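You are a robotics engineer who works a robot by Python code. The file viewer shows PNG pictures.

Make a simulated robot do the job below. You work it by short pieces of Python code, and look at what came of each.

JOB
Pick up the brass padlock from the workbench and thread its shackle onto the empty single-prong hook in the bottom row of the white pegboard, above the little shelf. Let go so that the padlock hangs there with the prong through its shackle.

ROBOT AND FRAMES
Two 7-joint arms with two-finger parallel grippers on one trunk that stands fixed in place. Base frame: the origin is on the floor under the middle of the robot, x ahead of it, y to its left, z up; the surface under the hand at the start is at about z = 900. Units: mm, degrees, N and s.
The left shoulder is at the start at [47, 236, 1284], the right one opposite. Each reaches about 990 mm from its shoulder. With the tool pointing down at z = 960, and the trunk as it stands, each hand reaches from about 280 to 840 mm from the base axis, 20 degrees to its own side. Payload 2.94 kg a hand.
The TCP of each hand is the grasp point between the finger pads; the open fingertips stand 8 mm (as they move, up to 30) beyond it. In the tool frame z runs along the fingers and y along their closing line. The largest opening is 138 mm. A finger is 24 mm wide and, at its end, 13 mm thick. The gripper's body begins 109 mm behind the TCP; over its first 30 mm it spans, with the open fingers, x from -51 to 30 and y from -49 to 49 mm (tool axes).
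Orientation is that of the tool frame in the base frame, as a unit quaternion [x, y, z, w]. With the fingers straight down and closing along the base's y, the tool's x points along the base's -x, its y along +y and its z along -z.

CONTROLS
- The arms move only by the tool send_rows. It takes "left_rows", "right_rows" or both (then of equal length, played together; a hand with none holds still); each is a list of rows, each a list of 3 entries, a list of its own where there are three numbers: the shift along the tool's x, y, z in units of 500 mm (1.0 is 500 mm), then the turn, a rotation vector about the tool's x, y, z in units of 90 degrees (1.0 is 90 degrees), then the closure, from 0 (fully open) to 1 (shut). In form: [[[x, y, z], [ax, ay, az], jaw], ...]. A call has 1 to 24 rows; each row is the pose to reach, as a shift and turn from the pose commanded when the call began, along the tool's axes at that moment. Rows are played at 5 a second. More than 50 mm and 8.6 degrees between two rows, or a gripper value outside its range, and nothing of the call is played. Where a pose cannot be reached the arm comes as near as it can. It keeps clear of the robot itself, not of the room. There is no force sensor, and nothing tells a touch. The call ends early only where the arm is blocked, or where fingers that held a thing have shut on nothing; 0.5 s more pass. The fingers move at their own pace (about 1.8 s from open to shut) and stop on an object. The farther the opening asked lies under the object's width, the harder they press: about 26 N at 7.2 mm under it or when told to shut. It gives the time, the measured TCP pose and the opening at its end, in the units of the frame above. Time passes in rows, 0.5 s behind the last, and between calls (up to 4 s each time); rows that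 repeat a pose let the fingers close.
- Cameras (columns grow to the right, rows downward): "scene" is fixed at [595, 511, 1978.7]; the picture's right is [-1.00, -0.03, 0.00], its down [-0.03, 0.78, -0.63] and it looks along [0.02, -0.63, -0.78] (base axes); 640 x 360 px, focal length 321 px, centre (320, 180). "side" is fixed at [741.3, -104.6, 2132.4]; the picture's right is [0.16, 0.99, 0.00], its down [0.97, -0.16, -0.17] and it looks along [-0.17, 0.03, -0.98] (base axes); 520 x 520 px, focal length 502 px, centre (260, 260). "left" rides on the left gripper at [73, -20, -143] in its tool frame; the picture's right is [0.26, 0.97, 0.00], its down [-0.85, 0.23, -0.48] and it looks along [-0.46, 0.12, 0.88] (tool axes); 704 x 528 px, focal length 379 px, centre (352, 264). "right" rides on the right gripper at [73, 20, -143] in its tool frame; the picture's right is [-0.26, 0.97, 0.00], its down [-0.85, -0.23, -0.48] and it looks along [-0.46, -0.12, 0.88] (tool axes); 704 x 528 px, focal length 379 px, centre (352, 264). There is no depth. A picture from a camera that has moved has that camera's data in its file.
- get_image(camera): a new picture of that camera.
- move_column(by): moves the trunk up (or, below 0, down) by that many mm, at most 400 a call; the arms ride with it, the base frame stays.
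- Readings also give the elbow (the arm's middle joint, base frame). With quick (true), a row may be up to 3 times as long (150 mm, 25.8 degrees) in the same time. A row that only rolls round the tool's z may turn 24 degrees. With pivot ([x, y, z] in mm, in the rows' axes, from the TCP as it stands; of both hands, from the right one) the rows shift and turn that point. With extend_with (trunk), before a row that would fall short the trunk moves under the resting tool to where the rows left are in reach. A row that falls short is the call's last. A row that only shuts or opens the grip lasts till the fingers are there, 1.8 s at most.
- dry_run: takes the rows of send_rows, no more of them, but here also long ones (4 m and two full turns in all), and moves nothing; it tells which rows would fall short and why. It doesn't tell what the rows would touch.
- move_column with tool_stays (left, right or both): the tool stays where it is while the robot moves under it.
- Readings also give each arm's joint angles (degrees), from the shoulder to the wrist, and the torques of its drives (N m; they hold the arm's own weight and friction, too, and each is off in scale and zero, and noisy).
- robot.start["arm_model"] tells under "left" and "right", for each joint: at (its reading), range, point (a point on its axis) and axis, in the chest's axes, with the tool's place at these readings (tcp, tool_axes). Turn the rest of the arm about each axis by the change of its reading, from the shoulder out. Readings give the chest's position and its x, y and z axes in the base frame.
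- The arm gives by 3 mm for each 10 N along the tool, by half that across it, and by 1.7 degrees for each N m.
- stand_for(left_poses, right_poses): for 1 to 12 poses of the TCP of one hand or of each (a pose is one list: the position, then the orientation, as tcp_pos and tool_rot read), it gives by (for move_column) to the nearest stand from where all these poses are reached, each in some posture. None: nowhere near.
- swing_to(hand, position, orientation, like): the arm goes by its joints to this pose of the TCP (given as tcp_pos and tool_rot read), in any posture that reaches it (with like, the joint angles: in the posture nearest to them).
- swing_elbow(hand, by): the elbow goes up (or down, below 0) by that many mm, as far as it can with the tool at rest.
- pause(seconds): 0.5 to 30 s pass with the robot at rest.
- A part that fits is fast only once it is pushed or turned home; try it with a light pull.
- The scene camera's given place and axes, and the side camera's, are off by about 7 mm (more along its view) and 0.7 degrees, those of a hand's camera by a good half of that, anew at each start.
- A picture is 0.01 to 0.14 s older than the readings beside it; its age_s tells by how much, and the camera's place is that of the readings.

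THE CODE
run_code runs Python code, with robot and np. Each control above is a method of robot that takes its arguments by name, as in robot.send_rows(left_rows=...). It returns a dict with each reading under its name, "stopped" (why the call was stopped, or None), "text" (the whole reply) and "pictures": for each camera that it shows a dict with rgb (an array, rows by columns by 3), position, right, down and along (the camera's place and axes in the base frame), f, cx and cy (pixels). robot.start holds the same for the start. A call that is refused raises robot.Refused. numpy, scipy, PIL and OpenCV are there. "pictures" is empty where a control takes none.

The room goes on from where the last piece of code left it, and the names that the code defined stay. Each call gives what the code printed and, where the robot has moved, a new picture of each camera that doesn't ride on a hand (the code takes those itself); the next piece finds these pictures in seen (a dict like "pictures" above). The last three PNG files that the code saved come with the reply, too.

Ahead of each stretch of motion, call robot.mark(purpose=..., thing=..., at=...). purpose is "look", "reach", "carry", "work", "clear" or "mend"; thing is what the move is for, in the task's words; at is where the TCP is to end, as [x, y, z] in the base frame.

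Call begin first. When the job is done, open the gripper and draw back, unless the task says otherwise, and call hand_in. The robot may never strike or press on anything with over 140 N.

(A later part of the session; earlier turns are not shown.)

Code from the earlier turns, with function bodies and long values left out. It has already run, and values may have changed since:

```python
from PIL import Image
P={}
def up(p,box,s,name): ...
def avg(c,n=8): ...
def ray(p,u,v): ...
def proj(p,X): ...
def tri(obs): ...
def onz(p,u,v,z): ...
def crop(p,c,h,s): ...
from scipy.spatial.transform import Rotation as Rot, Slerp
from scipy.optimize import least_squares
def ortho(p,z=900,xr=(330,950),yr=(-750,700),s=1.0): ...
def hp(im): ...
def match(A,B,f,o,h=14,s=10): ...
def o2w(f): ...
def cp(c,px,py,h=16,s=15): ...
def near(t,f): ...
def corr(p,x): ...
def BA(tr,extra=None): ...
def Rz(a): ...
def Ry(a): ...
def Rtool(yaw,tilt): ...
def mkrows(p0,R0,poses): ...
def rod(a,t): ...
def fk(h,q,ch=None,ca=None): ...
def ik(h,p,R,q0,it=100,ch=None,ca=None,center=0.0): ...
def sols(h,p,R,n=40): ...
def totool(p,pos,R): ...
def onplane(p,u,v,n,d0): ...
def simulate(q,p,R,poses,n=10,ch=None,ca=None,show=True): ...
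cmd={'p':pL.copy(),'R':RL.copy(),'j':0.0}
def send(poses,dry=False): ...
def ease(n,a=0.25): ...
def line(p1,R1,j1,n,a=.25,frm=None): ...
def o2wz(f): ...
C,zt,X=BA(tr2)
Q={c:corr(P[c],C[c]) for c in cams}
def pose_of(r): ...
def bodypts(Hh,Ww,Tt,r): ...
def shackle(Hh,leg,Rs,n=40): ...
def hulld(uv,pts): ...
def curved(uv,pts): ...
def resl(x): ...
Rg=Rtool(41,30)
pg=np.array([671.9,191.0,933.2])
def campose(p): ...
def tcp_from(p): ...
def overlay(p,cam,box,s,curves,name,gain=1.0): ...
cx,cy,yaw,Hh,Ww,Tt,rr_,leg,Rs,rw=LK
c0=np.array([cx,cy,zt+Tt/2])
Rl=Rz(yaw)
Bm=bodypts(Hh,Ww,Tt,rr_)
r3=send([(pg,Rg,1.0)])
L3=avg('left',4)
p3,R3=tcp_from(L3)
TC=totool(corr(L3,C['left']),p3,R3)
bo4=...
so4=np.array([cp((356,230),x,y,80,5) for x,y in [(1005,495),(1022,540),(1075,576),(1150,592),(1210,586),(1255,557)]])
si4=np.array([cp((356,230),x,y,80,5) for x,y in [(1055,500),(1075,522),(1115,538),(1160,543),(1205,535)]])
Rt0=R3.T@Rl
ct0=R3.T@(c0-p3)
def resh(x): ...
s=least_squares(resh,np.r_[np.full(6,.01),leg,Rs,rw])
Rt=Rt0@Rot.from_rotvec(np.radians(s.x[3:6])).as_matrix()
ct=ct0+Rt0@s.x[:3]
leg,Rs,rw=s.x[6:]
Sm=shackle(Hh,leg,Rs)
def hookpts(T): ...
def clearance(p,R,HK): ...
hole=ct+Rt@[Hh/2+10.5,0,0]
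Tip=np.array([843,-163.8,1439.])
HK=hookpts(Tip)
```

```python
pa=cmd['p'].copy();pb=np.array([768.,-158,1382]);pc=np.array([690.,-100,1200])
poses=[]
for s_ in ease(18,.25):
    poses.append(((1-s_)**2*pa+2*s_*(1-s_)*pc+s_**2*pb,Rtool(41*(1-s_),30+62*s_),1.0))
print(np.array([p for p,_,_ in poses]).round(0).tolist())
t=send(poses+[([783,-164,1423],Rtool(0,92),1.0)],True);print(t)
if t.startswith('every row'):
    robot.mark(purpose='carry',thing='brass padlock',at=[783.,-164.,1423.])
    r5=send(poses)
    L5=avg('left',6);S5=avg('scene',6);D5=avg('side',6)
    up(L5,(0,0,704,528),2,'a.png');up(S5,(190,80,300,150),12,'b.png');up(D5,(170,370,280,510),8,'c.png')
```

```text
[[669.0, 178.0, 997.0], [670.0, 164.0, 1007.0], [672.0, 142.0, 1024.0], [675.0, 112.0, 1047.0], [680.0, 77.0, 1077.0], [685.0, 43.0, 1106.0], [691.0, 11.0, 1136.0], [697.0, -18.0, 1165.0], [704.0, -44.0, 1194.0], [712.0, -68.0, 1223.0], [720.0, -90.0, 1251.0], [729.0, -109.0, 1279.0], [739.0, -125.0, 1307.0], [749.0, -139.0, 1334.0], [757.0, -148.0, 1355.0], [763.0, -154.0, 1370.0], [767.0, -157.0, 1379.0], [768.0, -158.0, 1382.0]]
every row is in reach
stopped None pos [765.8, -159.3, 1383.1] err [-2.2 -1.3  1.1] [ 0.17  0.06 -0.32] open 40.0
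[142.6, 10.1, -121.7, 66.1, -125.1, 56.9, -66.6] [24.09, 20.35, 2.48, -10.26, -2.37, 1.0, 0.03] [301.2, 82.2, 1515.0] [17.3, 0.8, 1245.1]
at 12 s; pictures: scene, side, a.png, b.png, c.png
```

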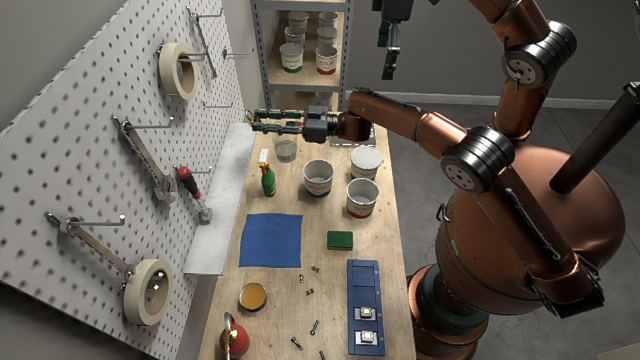

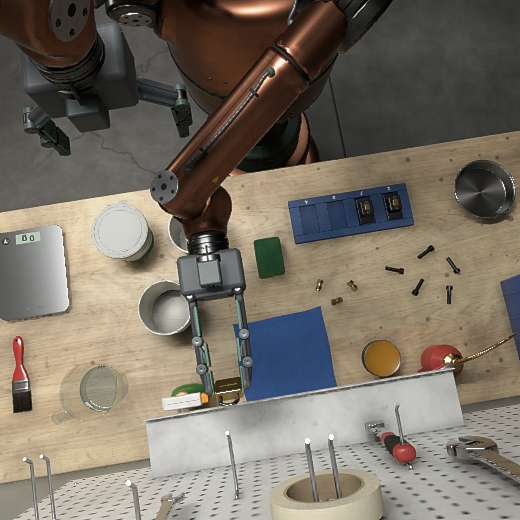

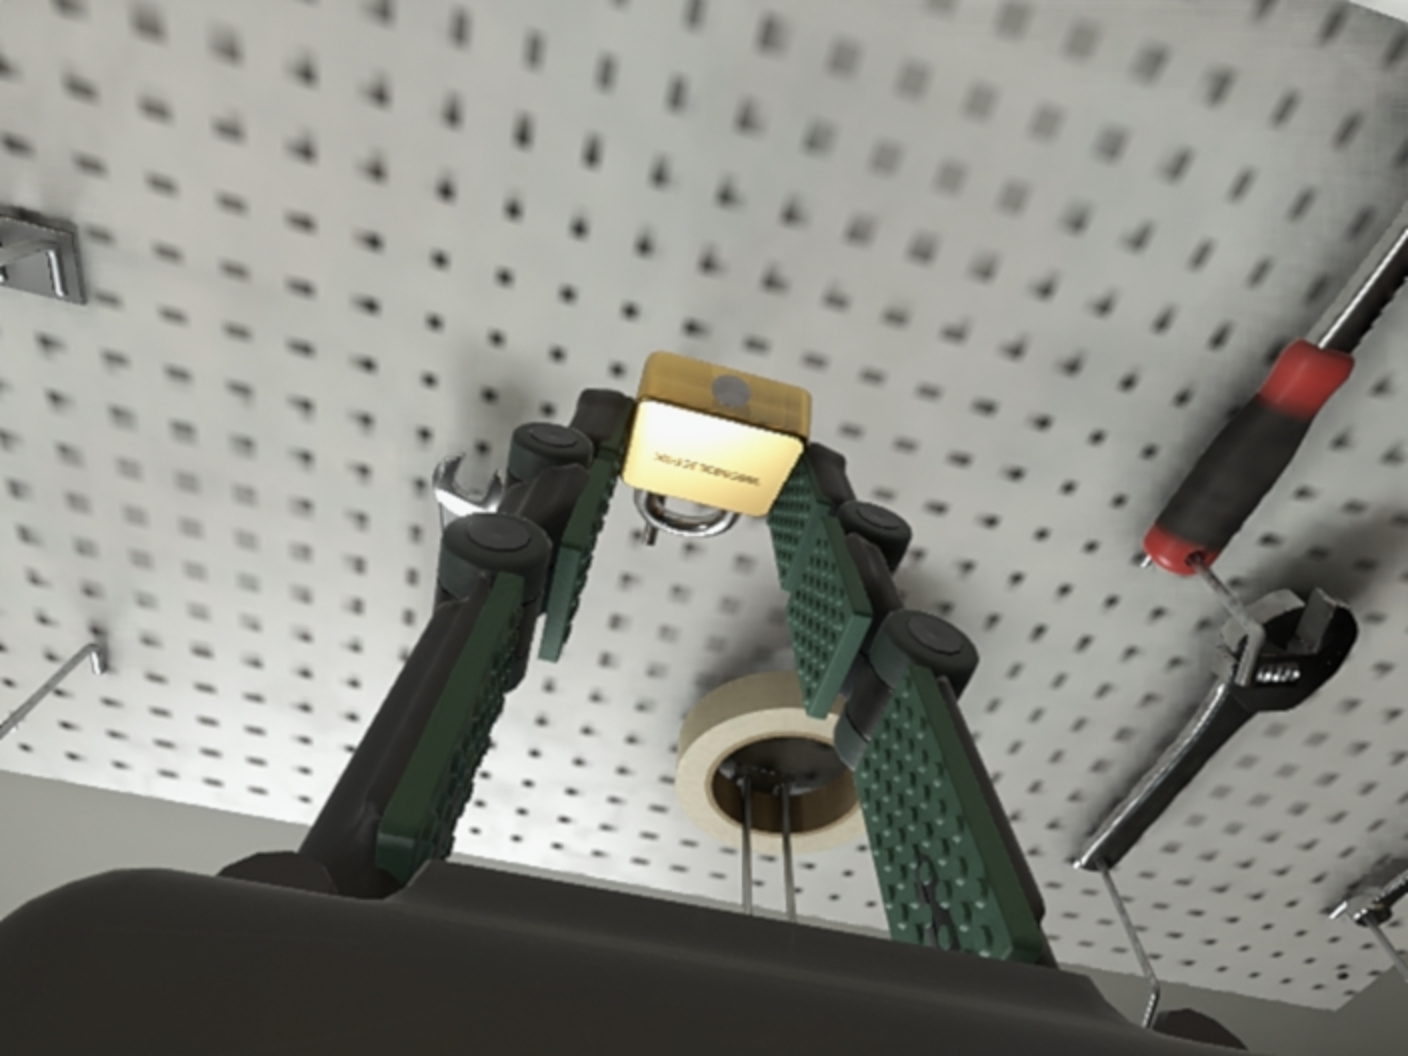

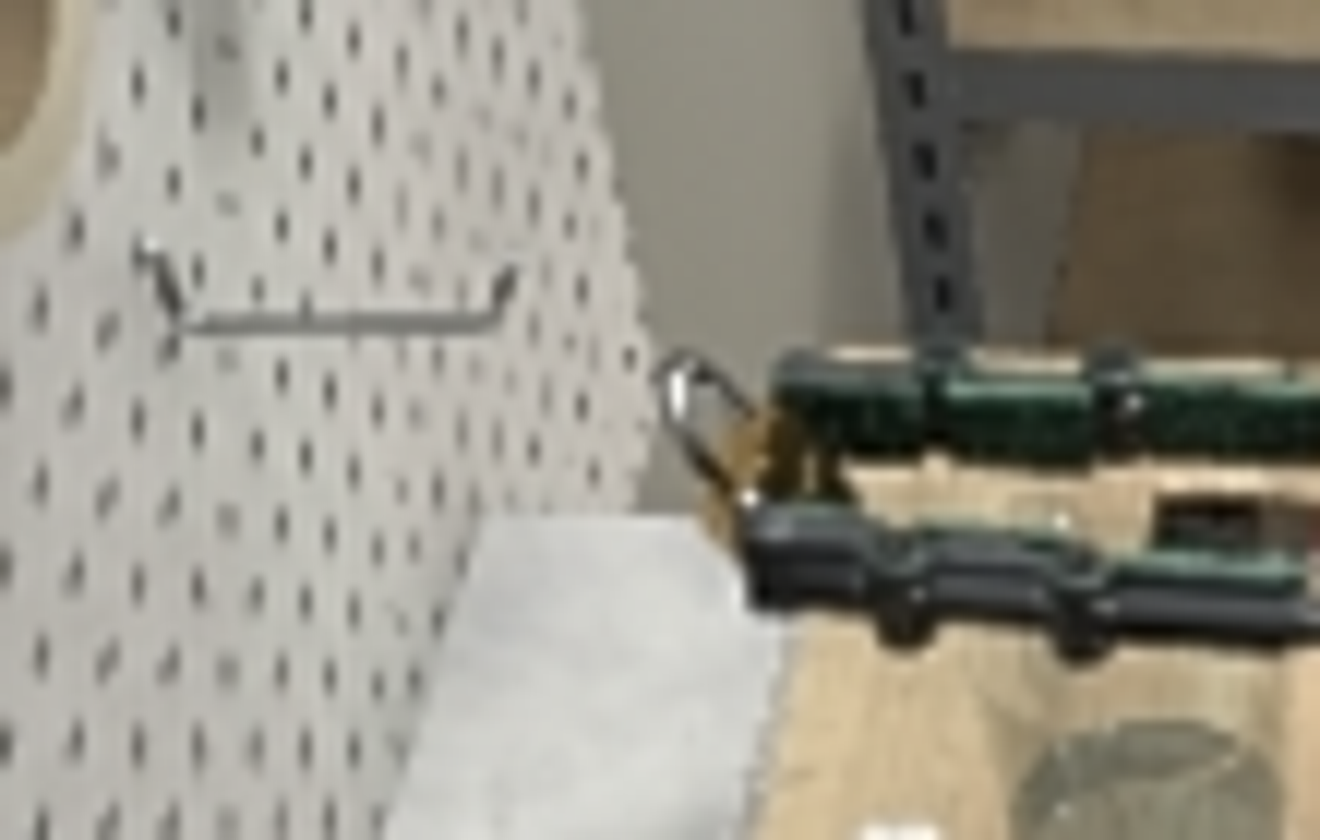

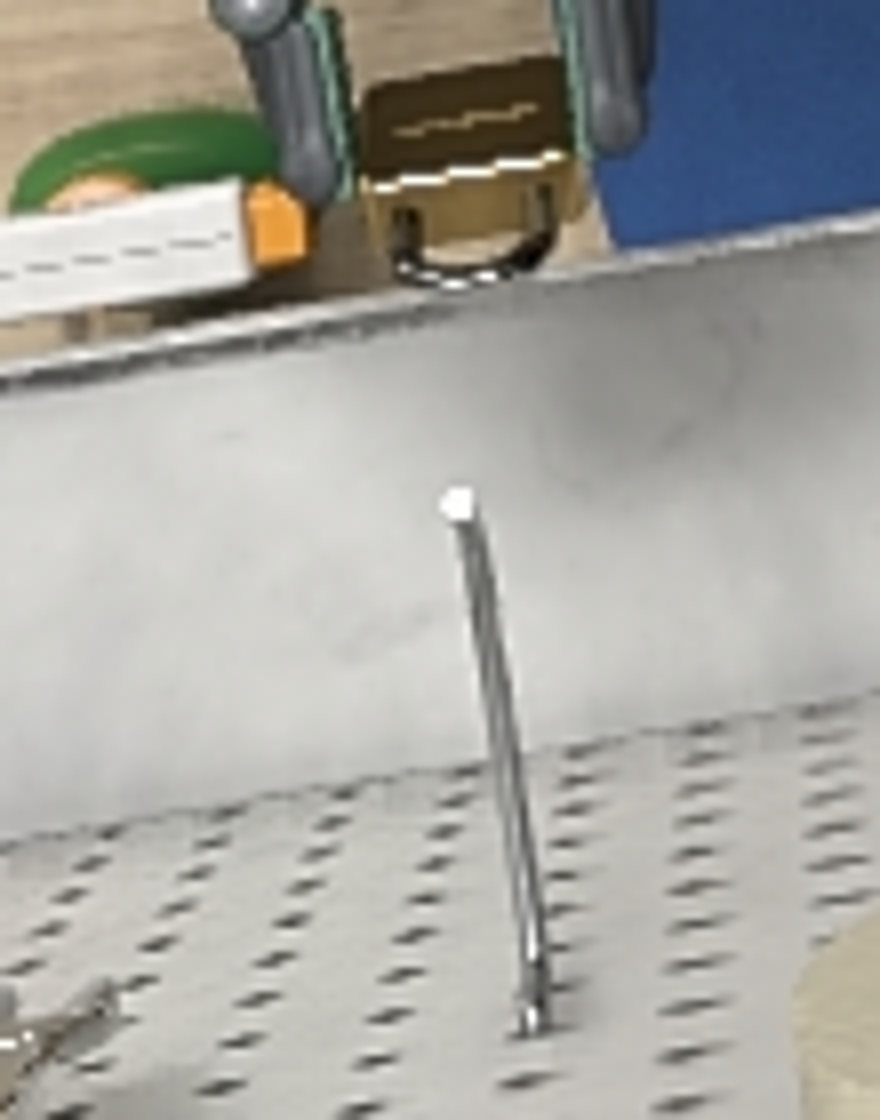

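```python
def views(Lp,Sp,Dp,HK,dp=np.zeros(3),sb=(220,95,270,135),db=(200,370,260,450),lb=(295,165,415,290)):
    p,R=tcp_from(Lp);Lc=corr(Lp,C['left']);p=p+dp;Lc['position']=Lc['position']+dp
    B=(Bm@Rt.T+ct)@R.T+p;S=(Sm@Rt.T+ct)@R.T+p
    cv=[(B,'lime',True),(S,'red',False),(HK,'blue',False)]
    overlay(Lp,Lc,lb,10,cv,'a.png');overlay(Sp,Q['scene'],sb,24,cv,'b.png');overlay(Dp,Q['side'],db,16,cv,'c.png')
    print('tcp',p.round(1),'hole',(p+R@hole).round(1),'roterr',np.degrees(Rot.from_matrix(R@cmd['R'].T).as_rotvec()).round(2))
views(L5,S5,D5,HK)
```

```text
tcp [ 767.8 -159.4 1383.8] hole [ 804.9 -159.3 1401.6] roterr [ 0.15  0.22 -0.22]
at 12 s; pictures: a.png, b.png, c.png
```

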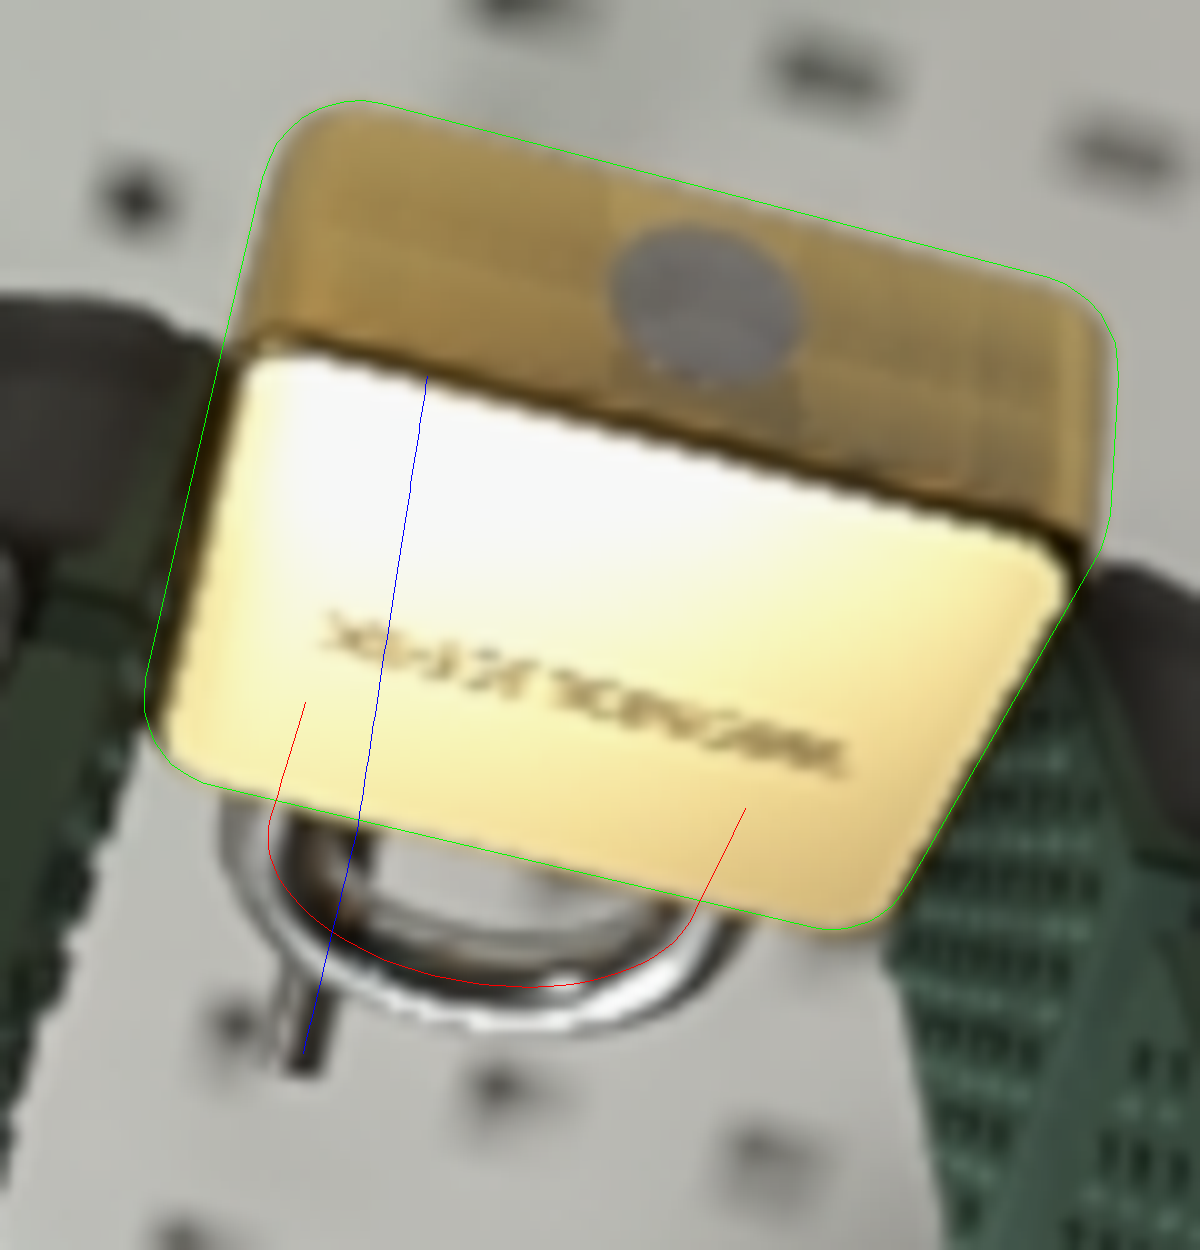

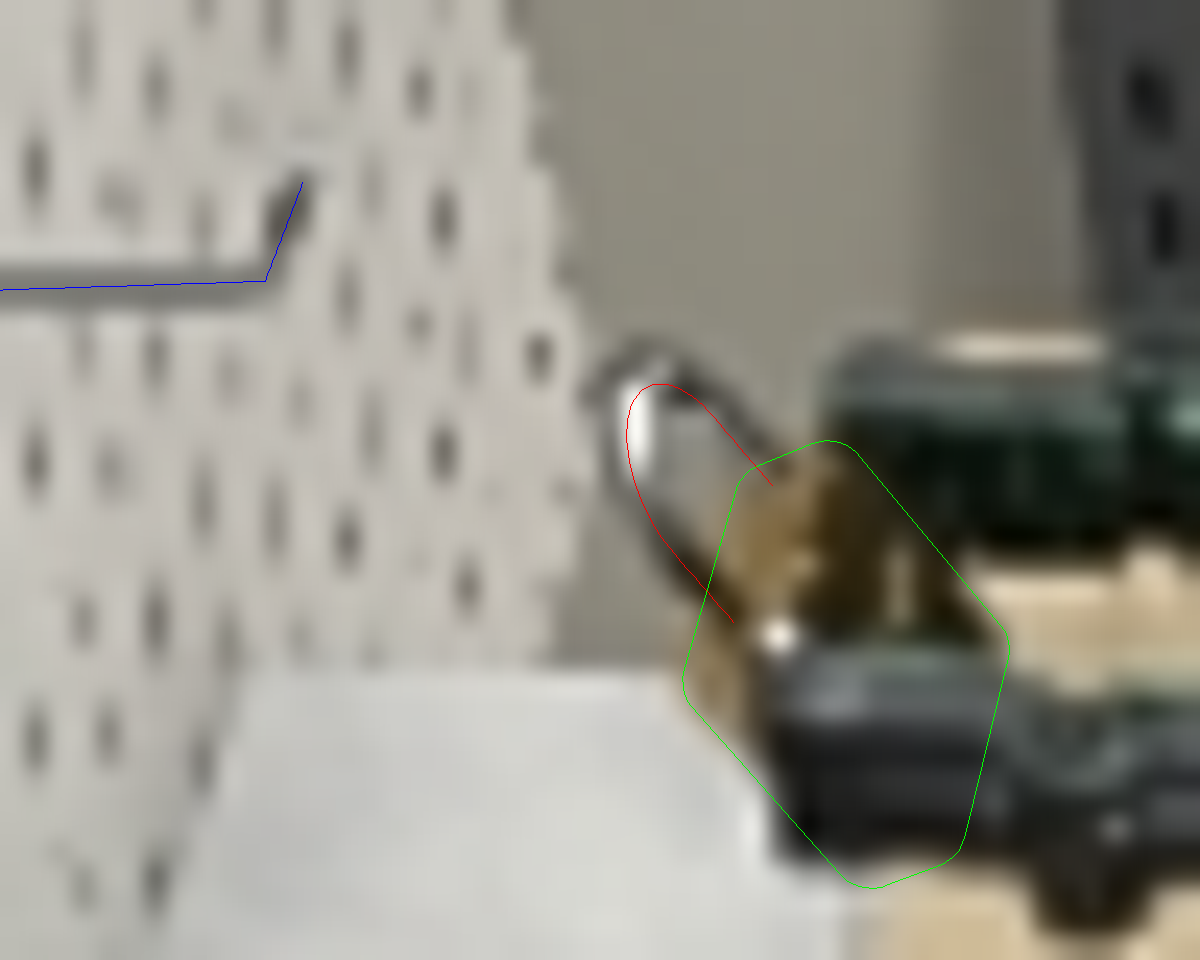

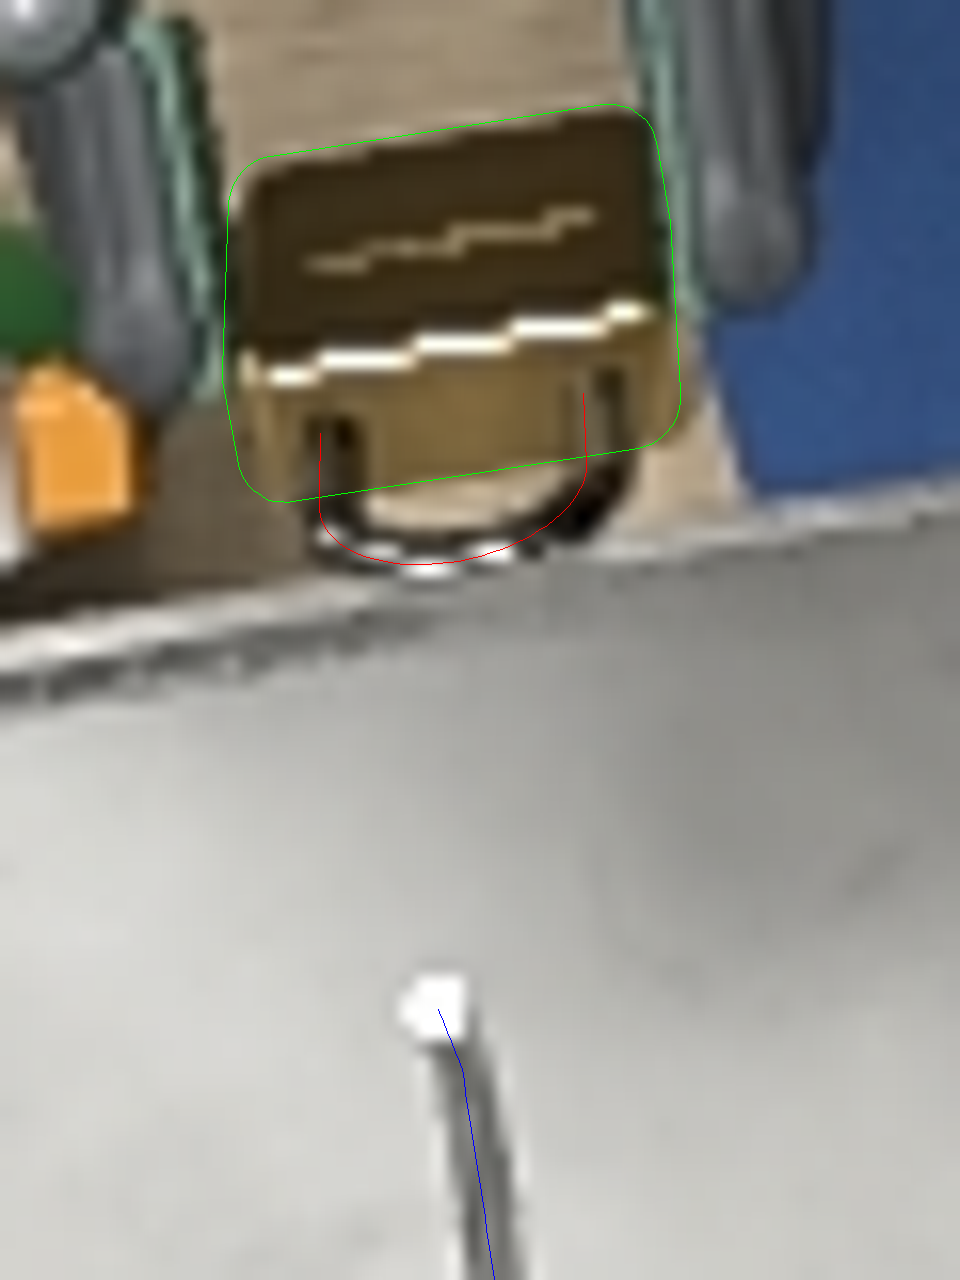

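```python
bias=np.array([0,0,1.8]);R92=Rtool(0,92)
def at(dx,dz,pit=92,dy=0,j=1.0):
    R=Rtool(0,pit);return (Tip+[dx,dy,dz]-R@hole-bias,R,j)
pa=cmd['p'].copy();pb=at(-10,3.5,91)[0];pc=np.array([774,pb[1],pb[2]+1])
poses=[((1-s_)**2*pa+2*s_*(1-s_)*pc+s_**2*pb,Rtool(0,92-s_),1.0) for s_ in ease(6,.35)]
print([np.round(clearance(p+bias,R,HK),1).tolist() for p,R,_ in poses])
t=send(poses,True);print(t)
if t.startswith('every row'):
    robot.mark(purpose='carry',thing='brass padlock',at=[float(v) for v in pb])
    r6=send(poses)
    L6=avg('left',6);S6=avg('scene',6);D6=avg('side',6)
    print(cmd['p']);views(L6,S6,D6,HK,sb=(210,85,260,125),db=(200,385,260,460))
```

```text
[[49.9, 32.8], [40.4, 24.5], [28.9, 17.4], [18.3, 13.3], [11.1, 10.5], [8.8, 9.6]]
every row is in reach
stopped None pos [795.6, -163.9, 1424.0] err [-0.1  0.1  0.6] [ 0.16 -0.13 -0.16] open 40.0
[140.3, 10.2, -119.6, 54.8, -120.5, 52.2, -78.4] [24.69, 19.96, 2.64, -9.94, -2.33, 0.54, -0.02] [310.0, 88.0, 1508.0] [17.3, 0.9, 1245.1]
[ 795.7160558  -164.02842781 1423.36032002]
tcp [ 795.2 -164.  1426.5] hole [ 832.5 -163.9 1443.8] roterr [ 0.17 -0.   -0.13]
at 14 s; pictures: scene, side, a.png, b.png, c.png
```

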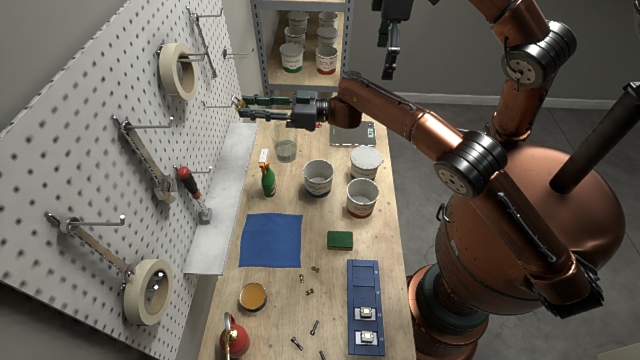

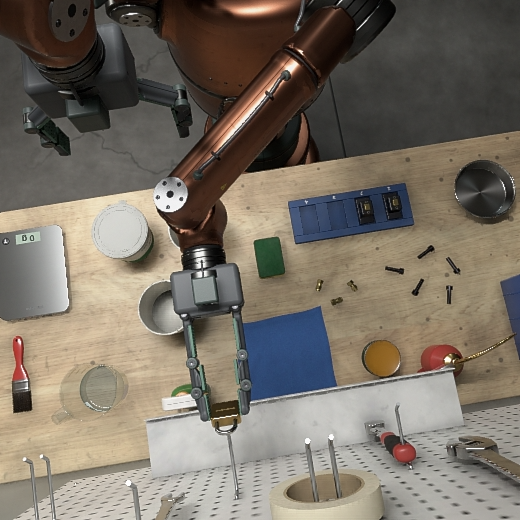

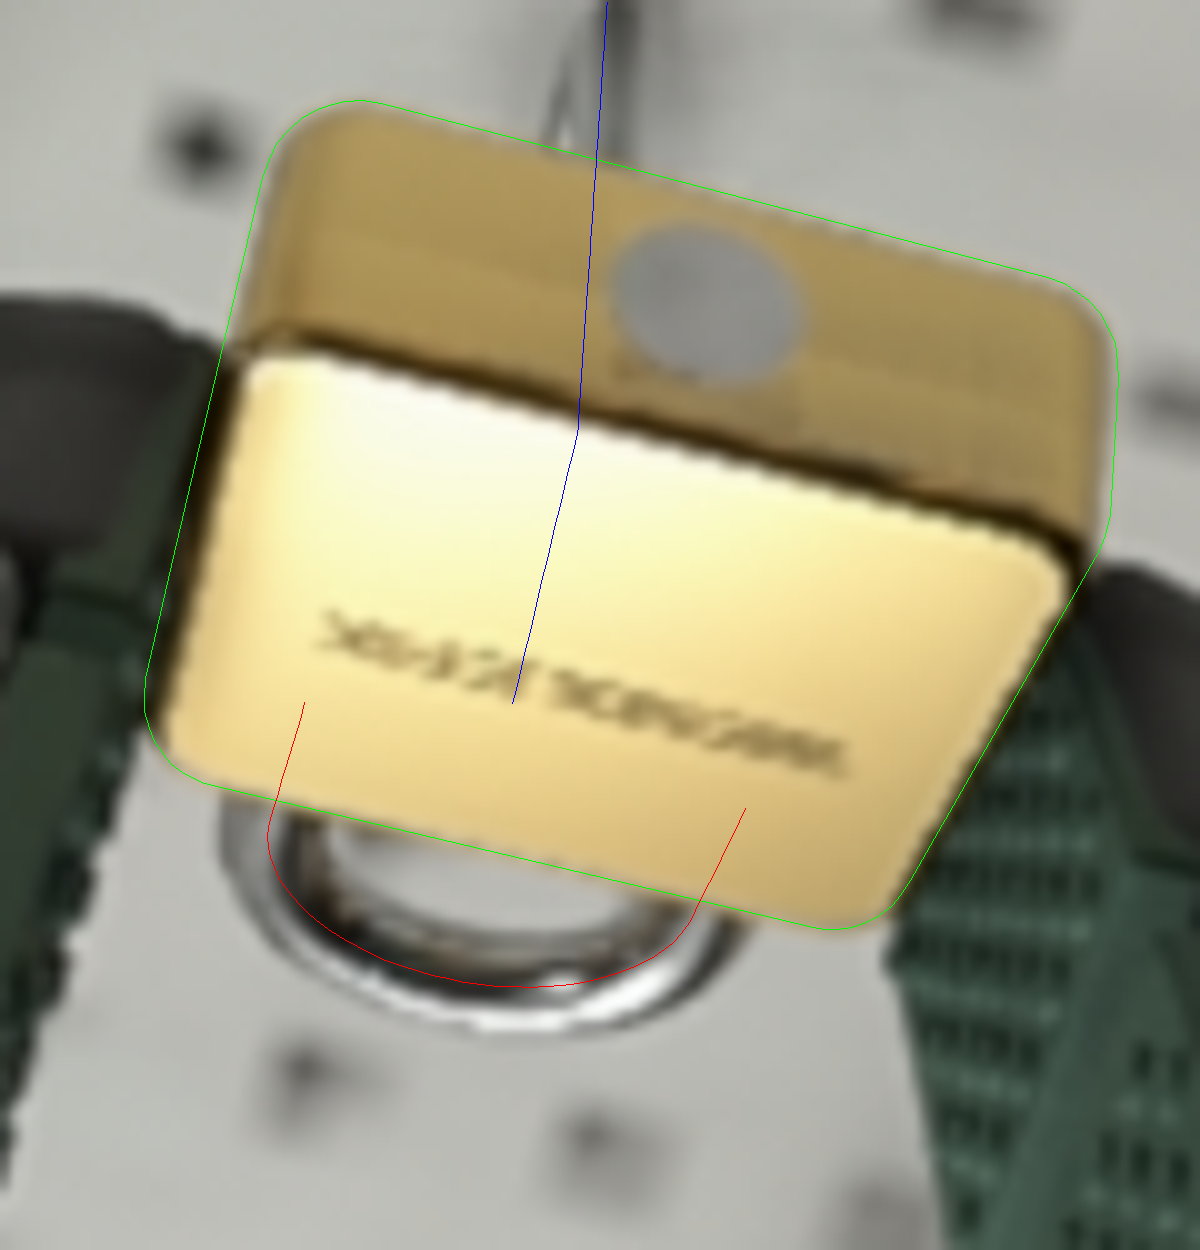

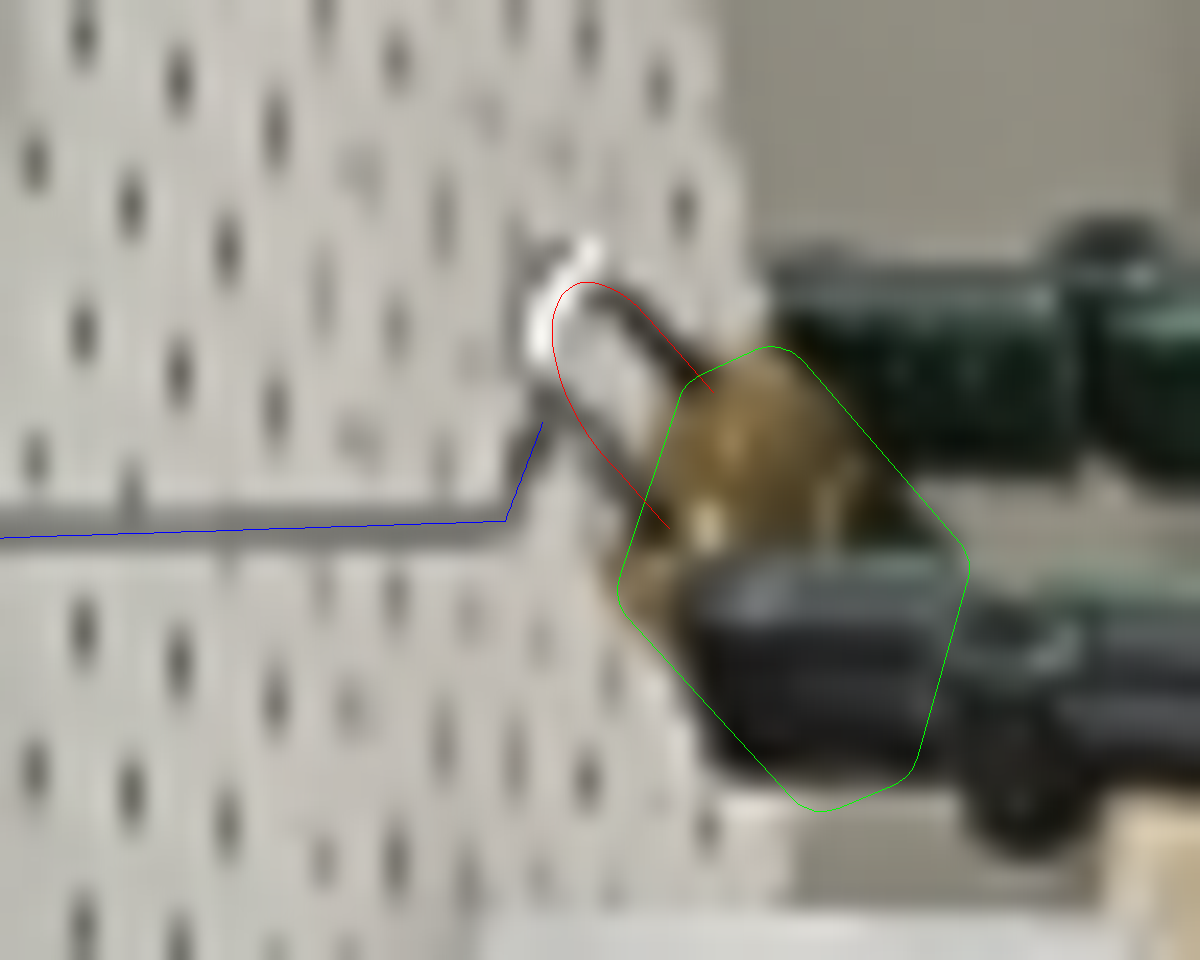

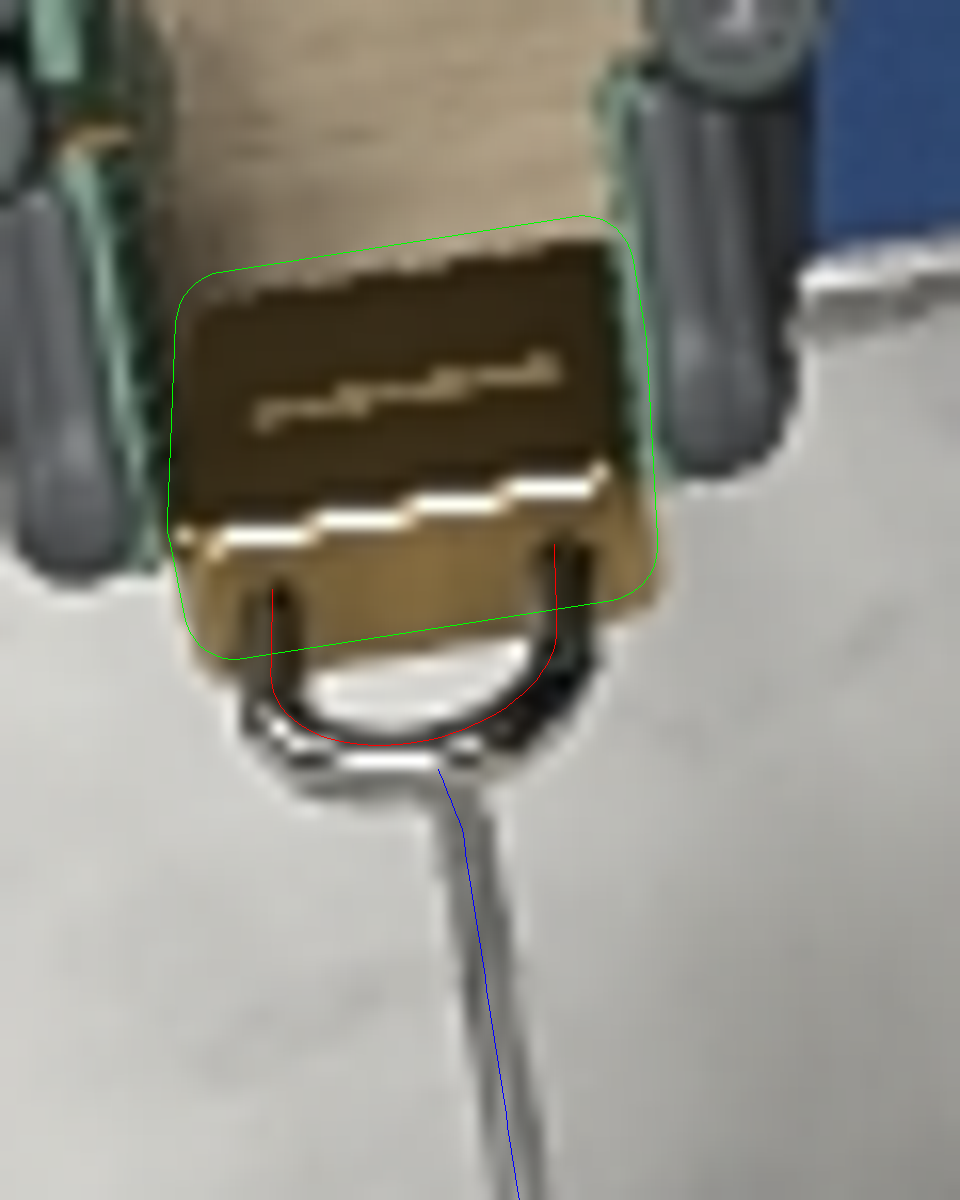

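```python
bias=np.array([.7,.3,2.7])
path=[(-6.5,2,91),(-3,-0.7,91),(0,-3.7,91),(3,-7.3,91),(6,-10.5,92),(9,-12.8,93),(13,-14.3,95.5),(18,-15.2,99),(23,-15.5,103),(28,-15.8,107),(33,-16,111),(37,-16.5,114.5),(40,-17.5,117),(41,-18.5,118)]
poses=[at(*w) for w in path]
print([np.round(clearance(p+bias,R,HK),1).tolist() for p,R,_ in poses])
t=send(poses,True);print(t)
if t.startswith('every row') and min(min(clearance(p+bias,R,HK)) for p,R,_ in poses)>3:
    robot.mark(purpose='carry',thing='brass padlock onto the empty single-prong hook',at=[float(v) for v in poses[-1][0]])
    r7=send(poses)
    L7=avg('left',6);S7=avg('scene',6);D7=avg('side',6)
    print(cmd['p']);views(L7,S7,D7,HK,sb=(195,90,250,135),db=(200,420,270,505),lb=(290,165,420,350))
```

```text
[[6.3, 7.6], [4.4, 5.3], [3.2, 4.0], [4.2, 4.3], [5.5, 5.4], [6.2, 6.6], [6.0, 6.4], [5.7, 6.1], [6.4, 6.5], [6.9, 6.6], [7.4, 6.6], [8.1, 6.6], [8.6, 6.1], [9.4, 5.2]]
every row is in reach
stopped None pos [857.0, -163.7, 1387.0] err [-1.   0.6  1.6] [ 0.06 -0.25  0.1 ] open 40.0
[123.3, -6.5, -133.9, 34.7, -151.5, 60.1, -50.8] [26.48, 18.49, 1.29, -10.09, -2.4, 0.99, -0.06] [352.5, 27.2, 1366.2] [17.2, 0.9, 1245.1]
[ 857.95181245 -164.32842781 1385.42367555]
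tcp [ 856.9 -164.8 1387.6] hole [ 882.2 -164.7 1420. ] roterr [ 0.08 -0.07 -0.04]
at 18 s; pictures: scene, side, a.png, b.png, c.png
```

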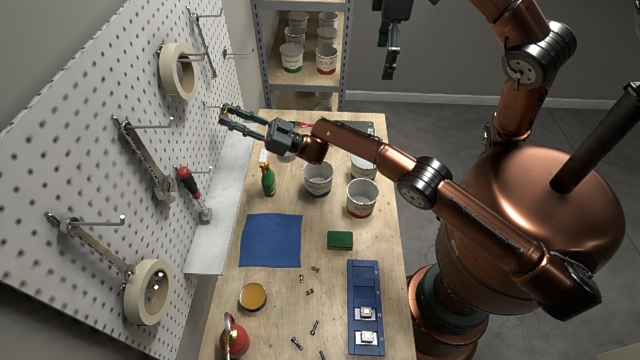

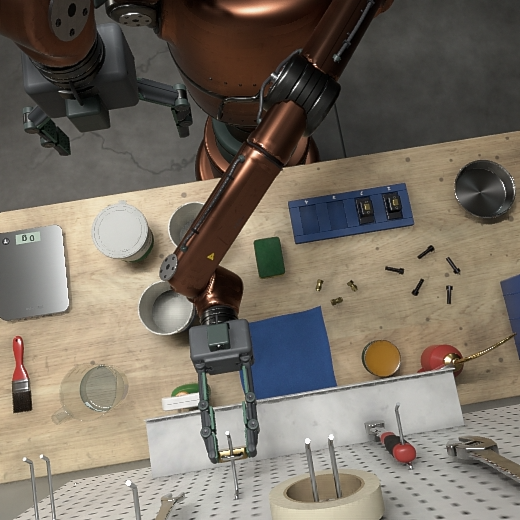

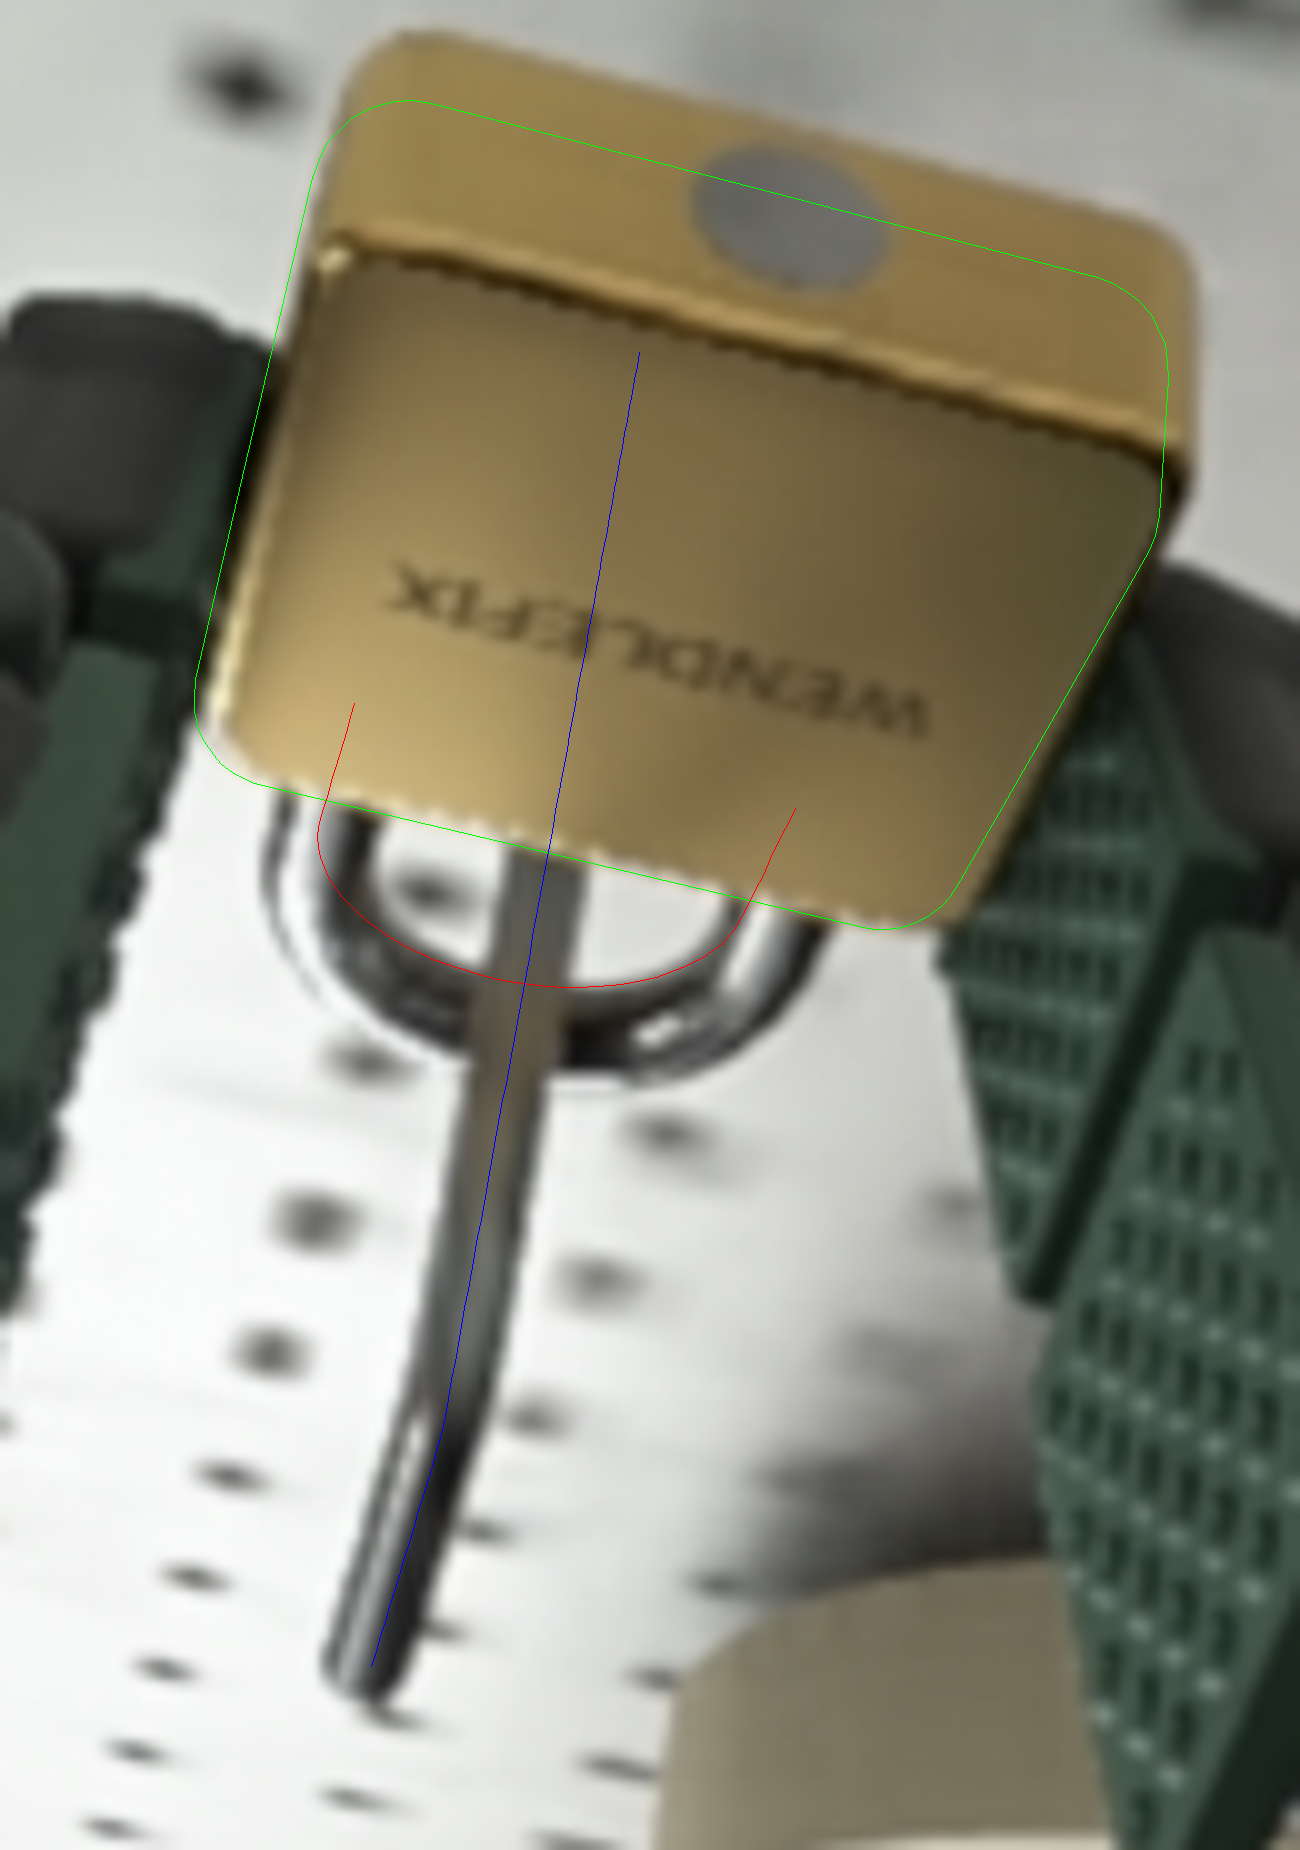

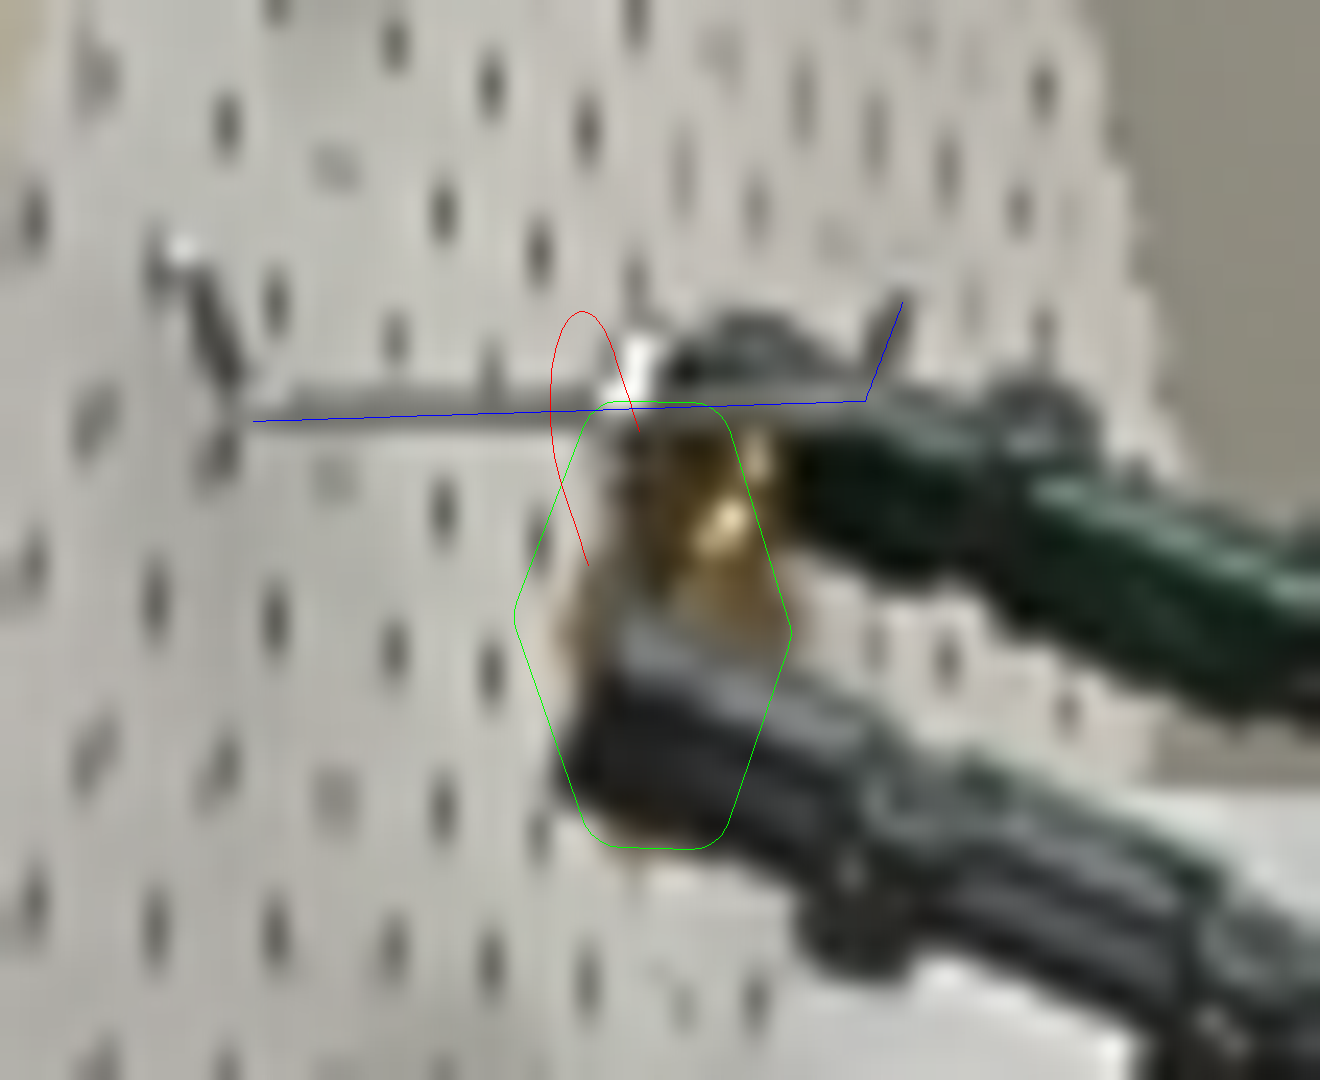

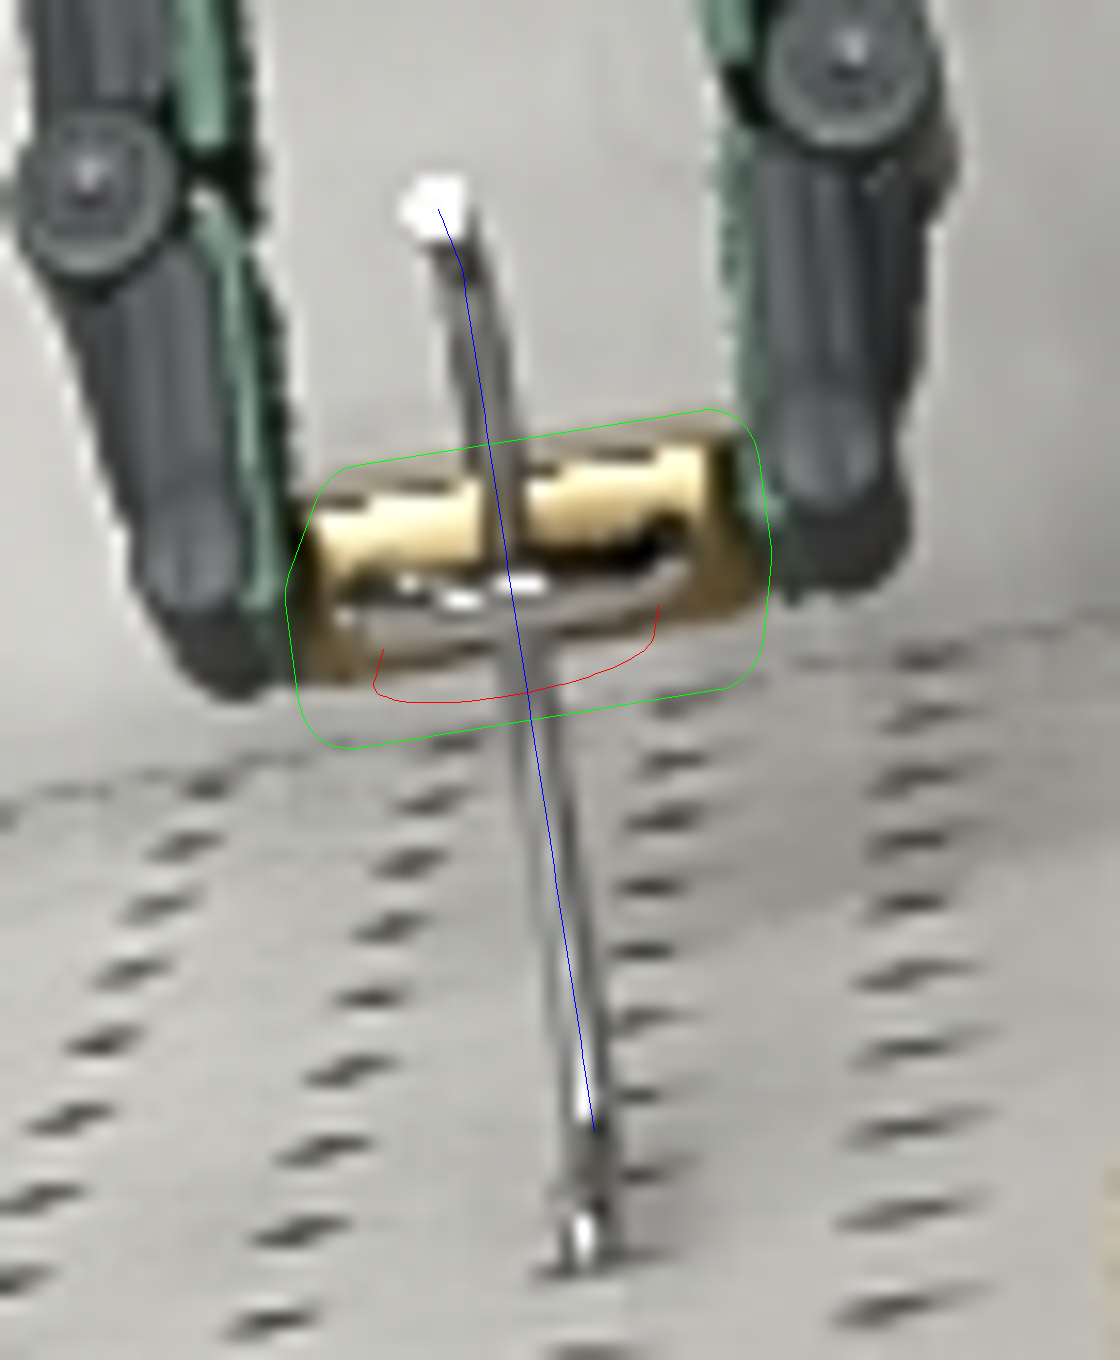

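```python
bo7=np.array([(440,30),(700,92),(950,155),(1150,208),(1200,290),(1195,470),(1060,760),(940,935),(700,882),(450,820),(260,772),(310,230),(345,95)])/10+[290,165]
so7=np.array([(262,860),(290,965),(350,1030),(600,1098),(700,1075),(780,1015),(828,940)])/10+[290,165]
si7=np.array([(378,840),(385,905),(450,965),(620,980),(690,950),(735,900)])/10+[290,165]
Rt1,ct1=Rt.copy(),ct.copy()
def resh2(x):
    R=Rt1@Rot.from_rotvec(np.radians(x[3:6])).as_matrix();c=ct1+Rt1@x[:3]
    B=Bm@R.T+c;S=Sm@R.T+c;k=rw*TC['f']/((S.mean(0)-TC['position'])@TC['along'])
    return np.r_[hulld(proj(TC,B),bo7)/.4,(curved(proj(TC,S),so7)-k)/.4,(curved(proj(TC,S),si7)-k)/.4,x[:3]/[10,1,10],x[3:6]/[1,20,1]]
s=least_squares(resh2,[-3,.01,3,.01,-8,.01]);print(s.x.round(2),np.sqrt((s.fun**2).mean()))
Rt=Rt1@Rot.from_rotvec(np.radians(s.x[3:6])).as_matrix();ct=ct1+Rt1@s.x[:3];hole=ct+Rt@[Hh/2+10.5,0,0]
p7,R7=tcp_from(L7);print('axes',(R7@Rt).round(3),'clear',clearance(p7,R7,HK))
views(L7,S7,D7,HK,sb=(195,90,250,135),db=(200,420,270,505),lb=(290,165,420,350))
```

```text
[-5.15  0.28  1.57 -0.03 -7.83 -0.16] 1.189258573111939
axes [[-0.105  0.01  -0.994]
 [-0.005  1.     0.01 ]
 [ 0.994  0.006 -0.105]] clear (np.float64(14.40800338725581), np.float64(-1.320785617819427))
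tcp [ 856.9 -164.8 1387.6] hole [ 876.5 -164.4 1414.7] roterr [ 0.08 -0.07 -0.04]
at 18 s; pictures: a.png, b.png, c.png
```

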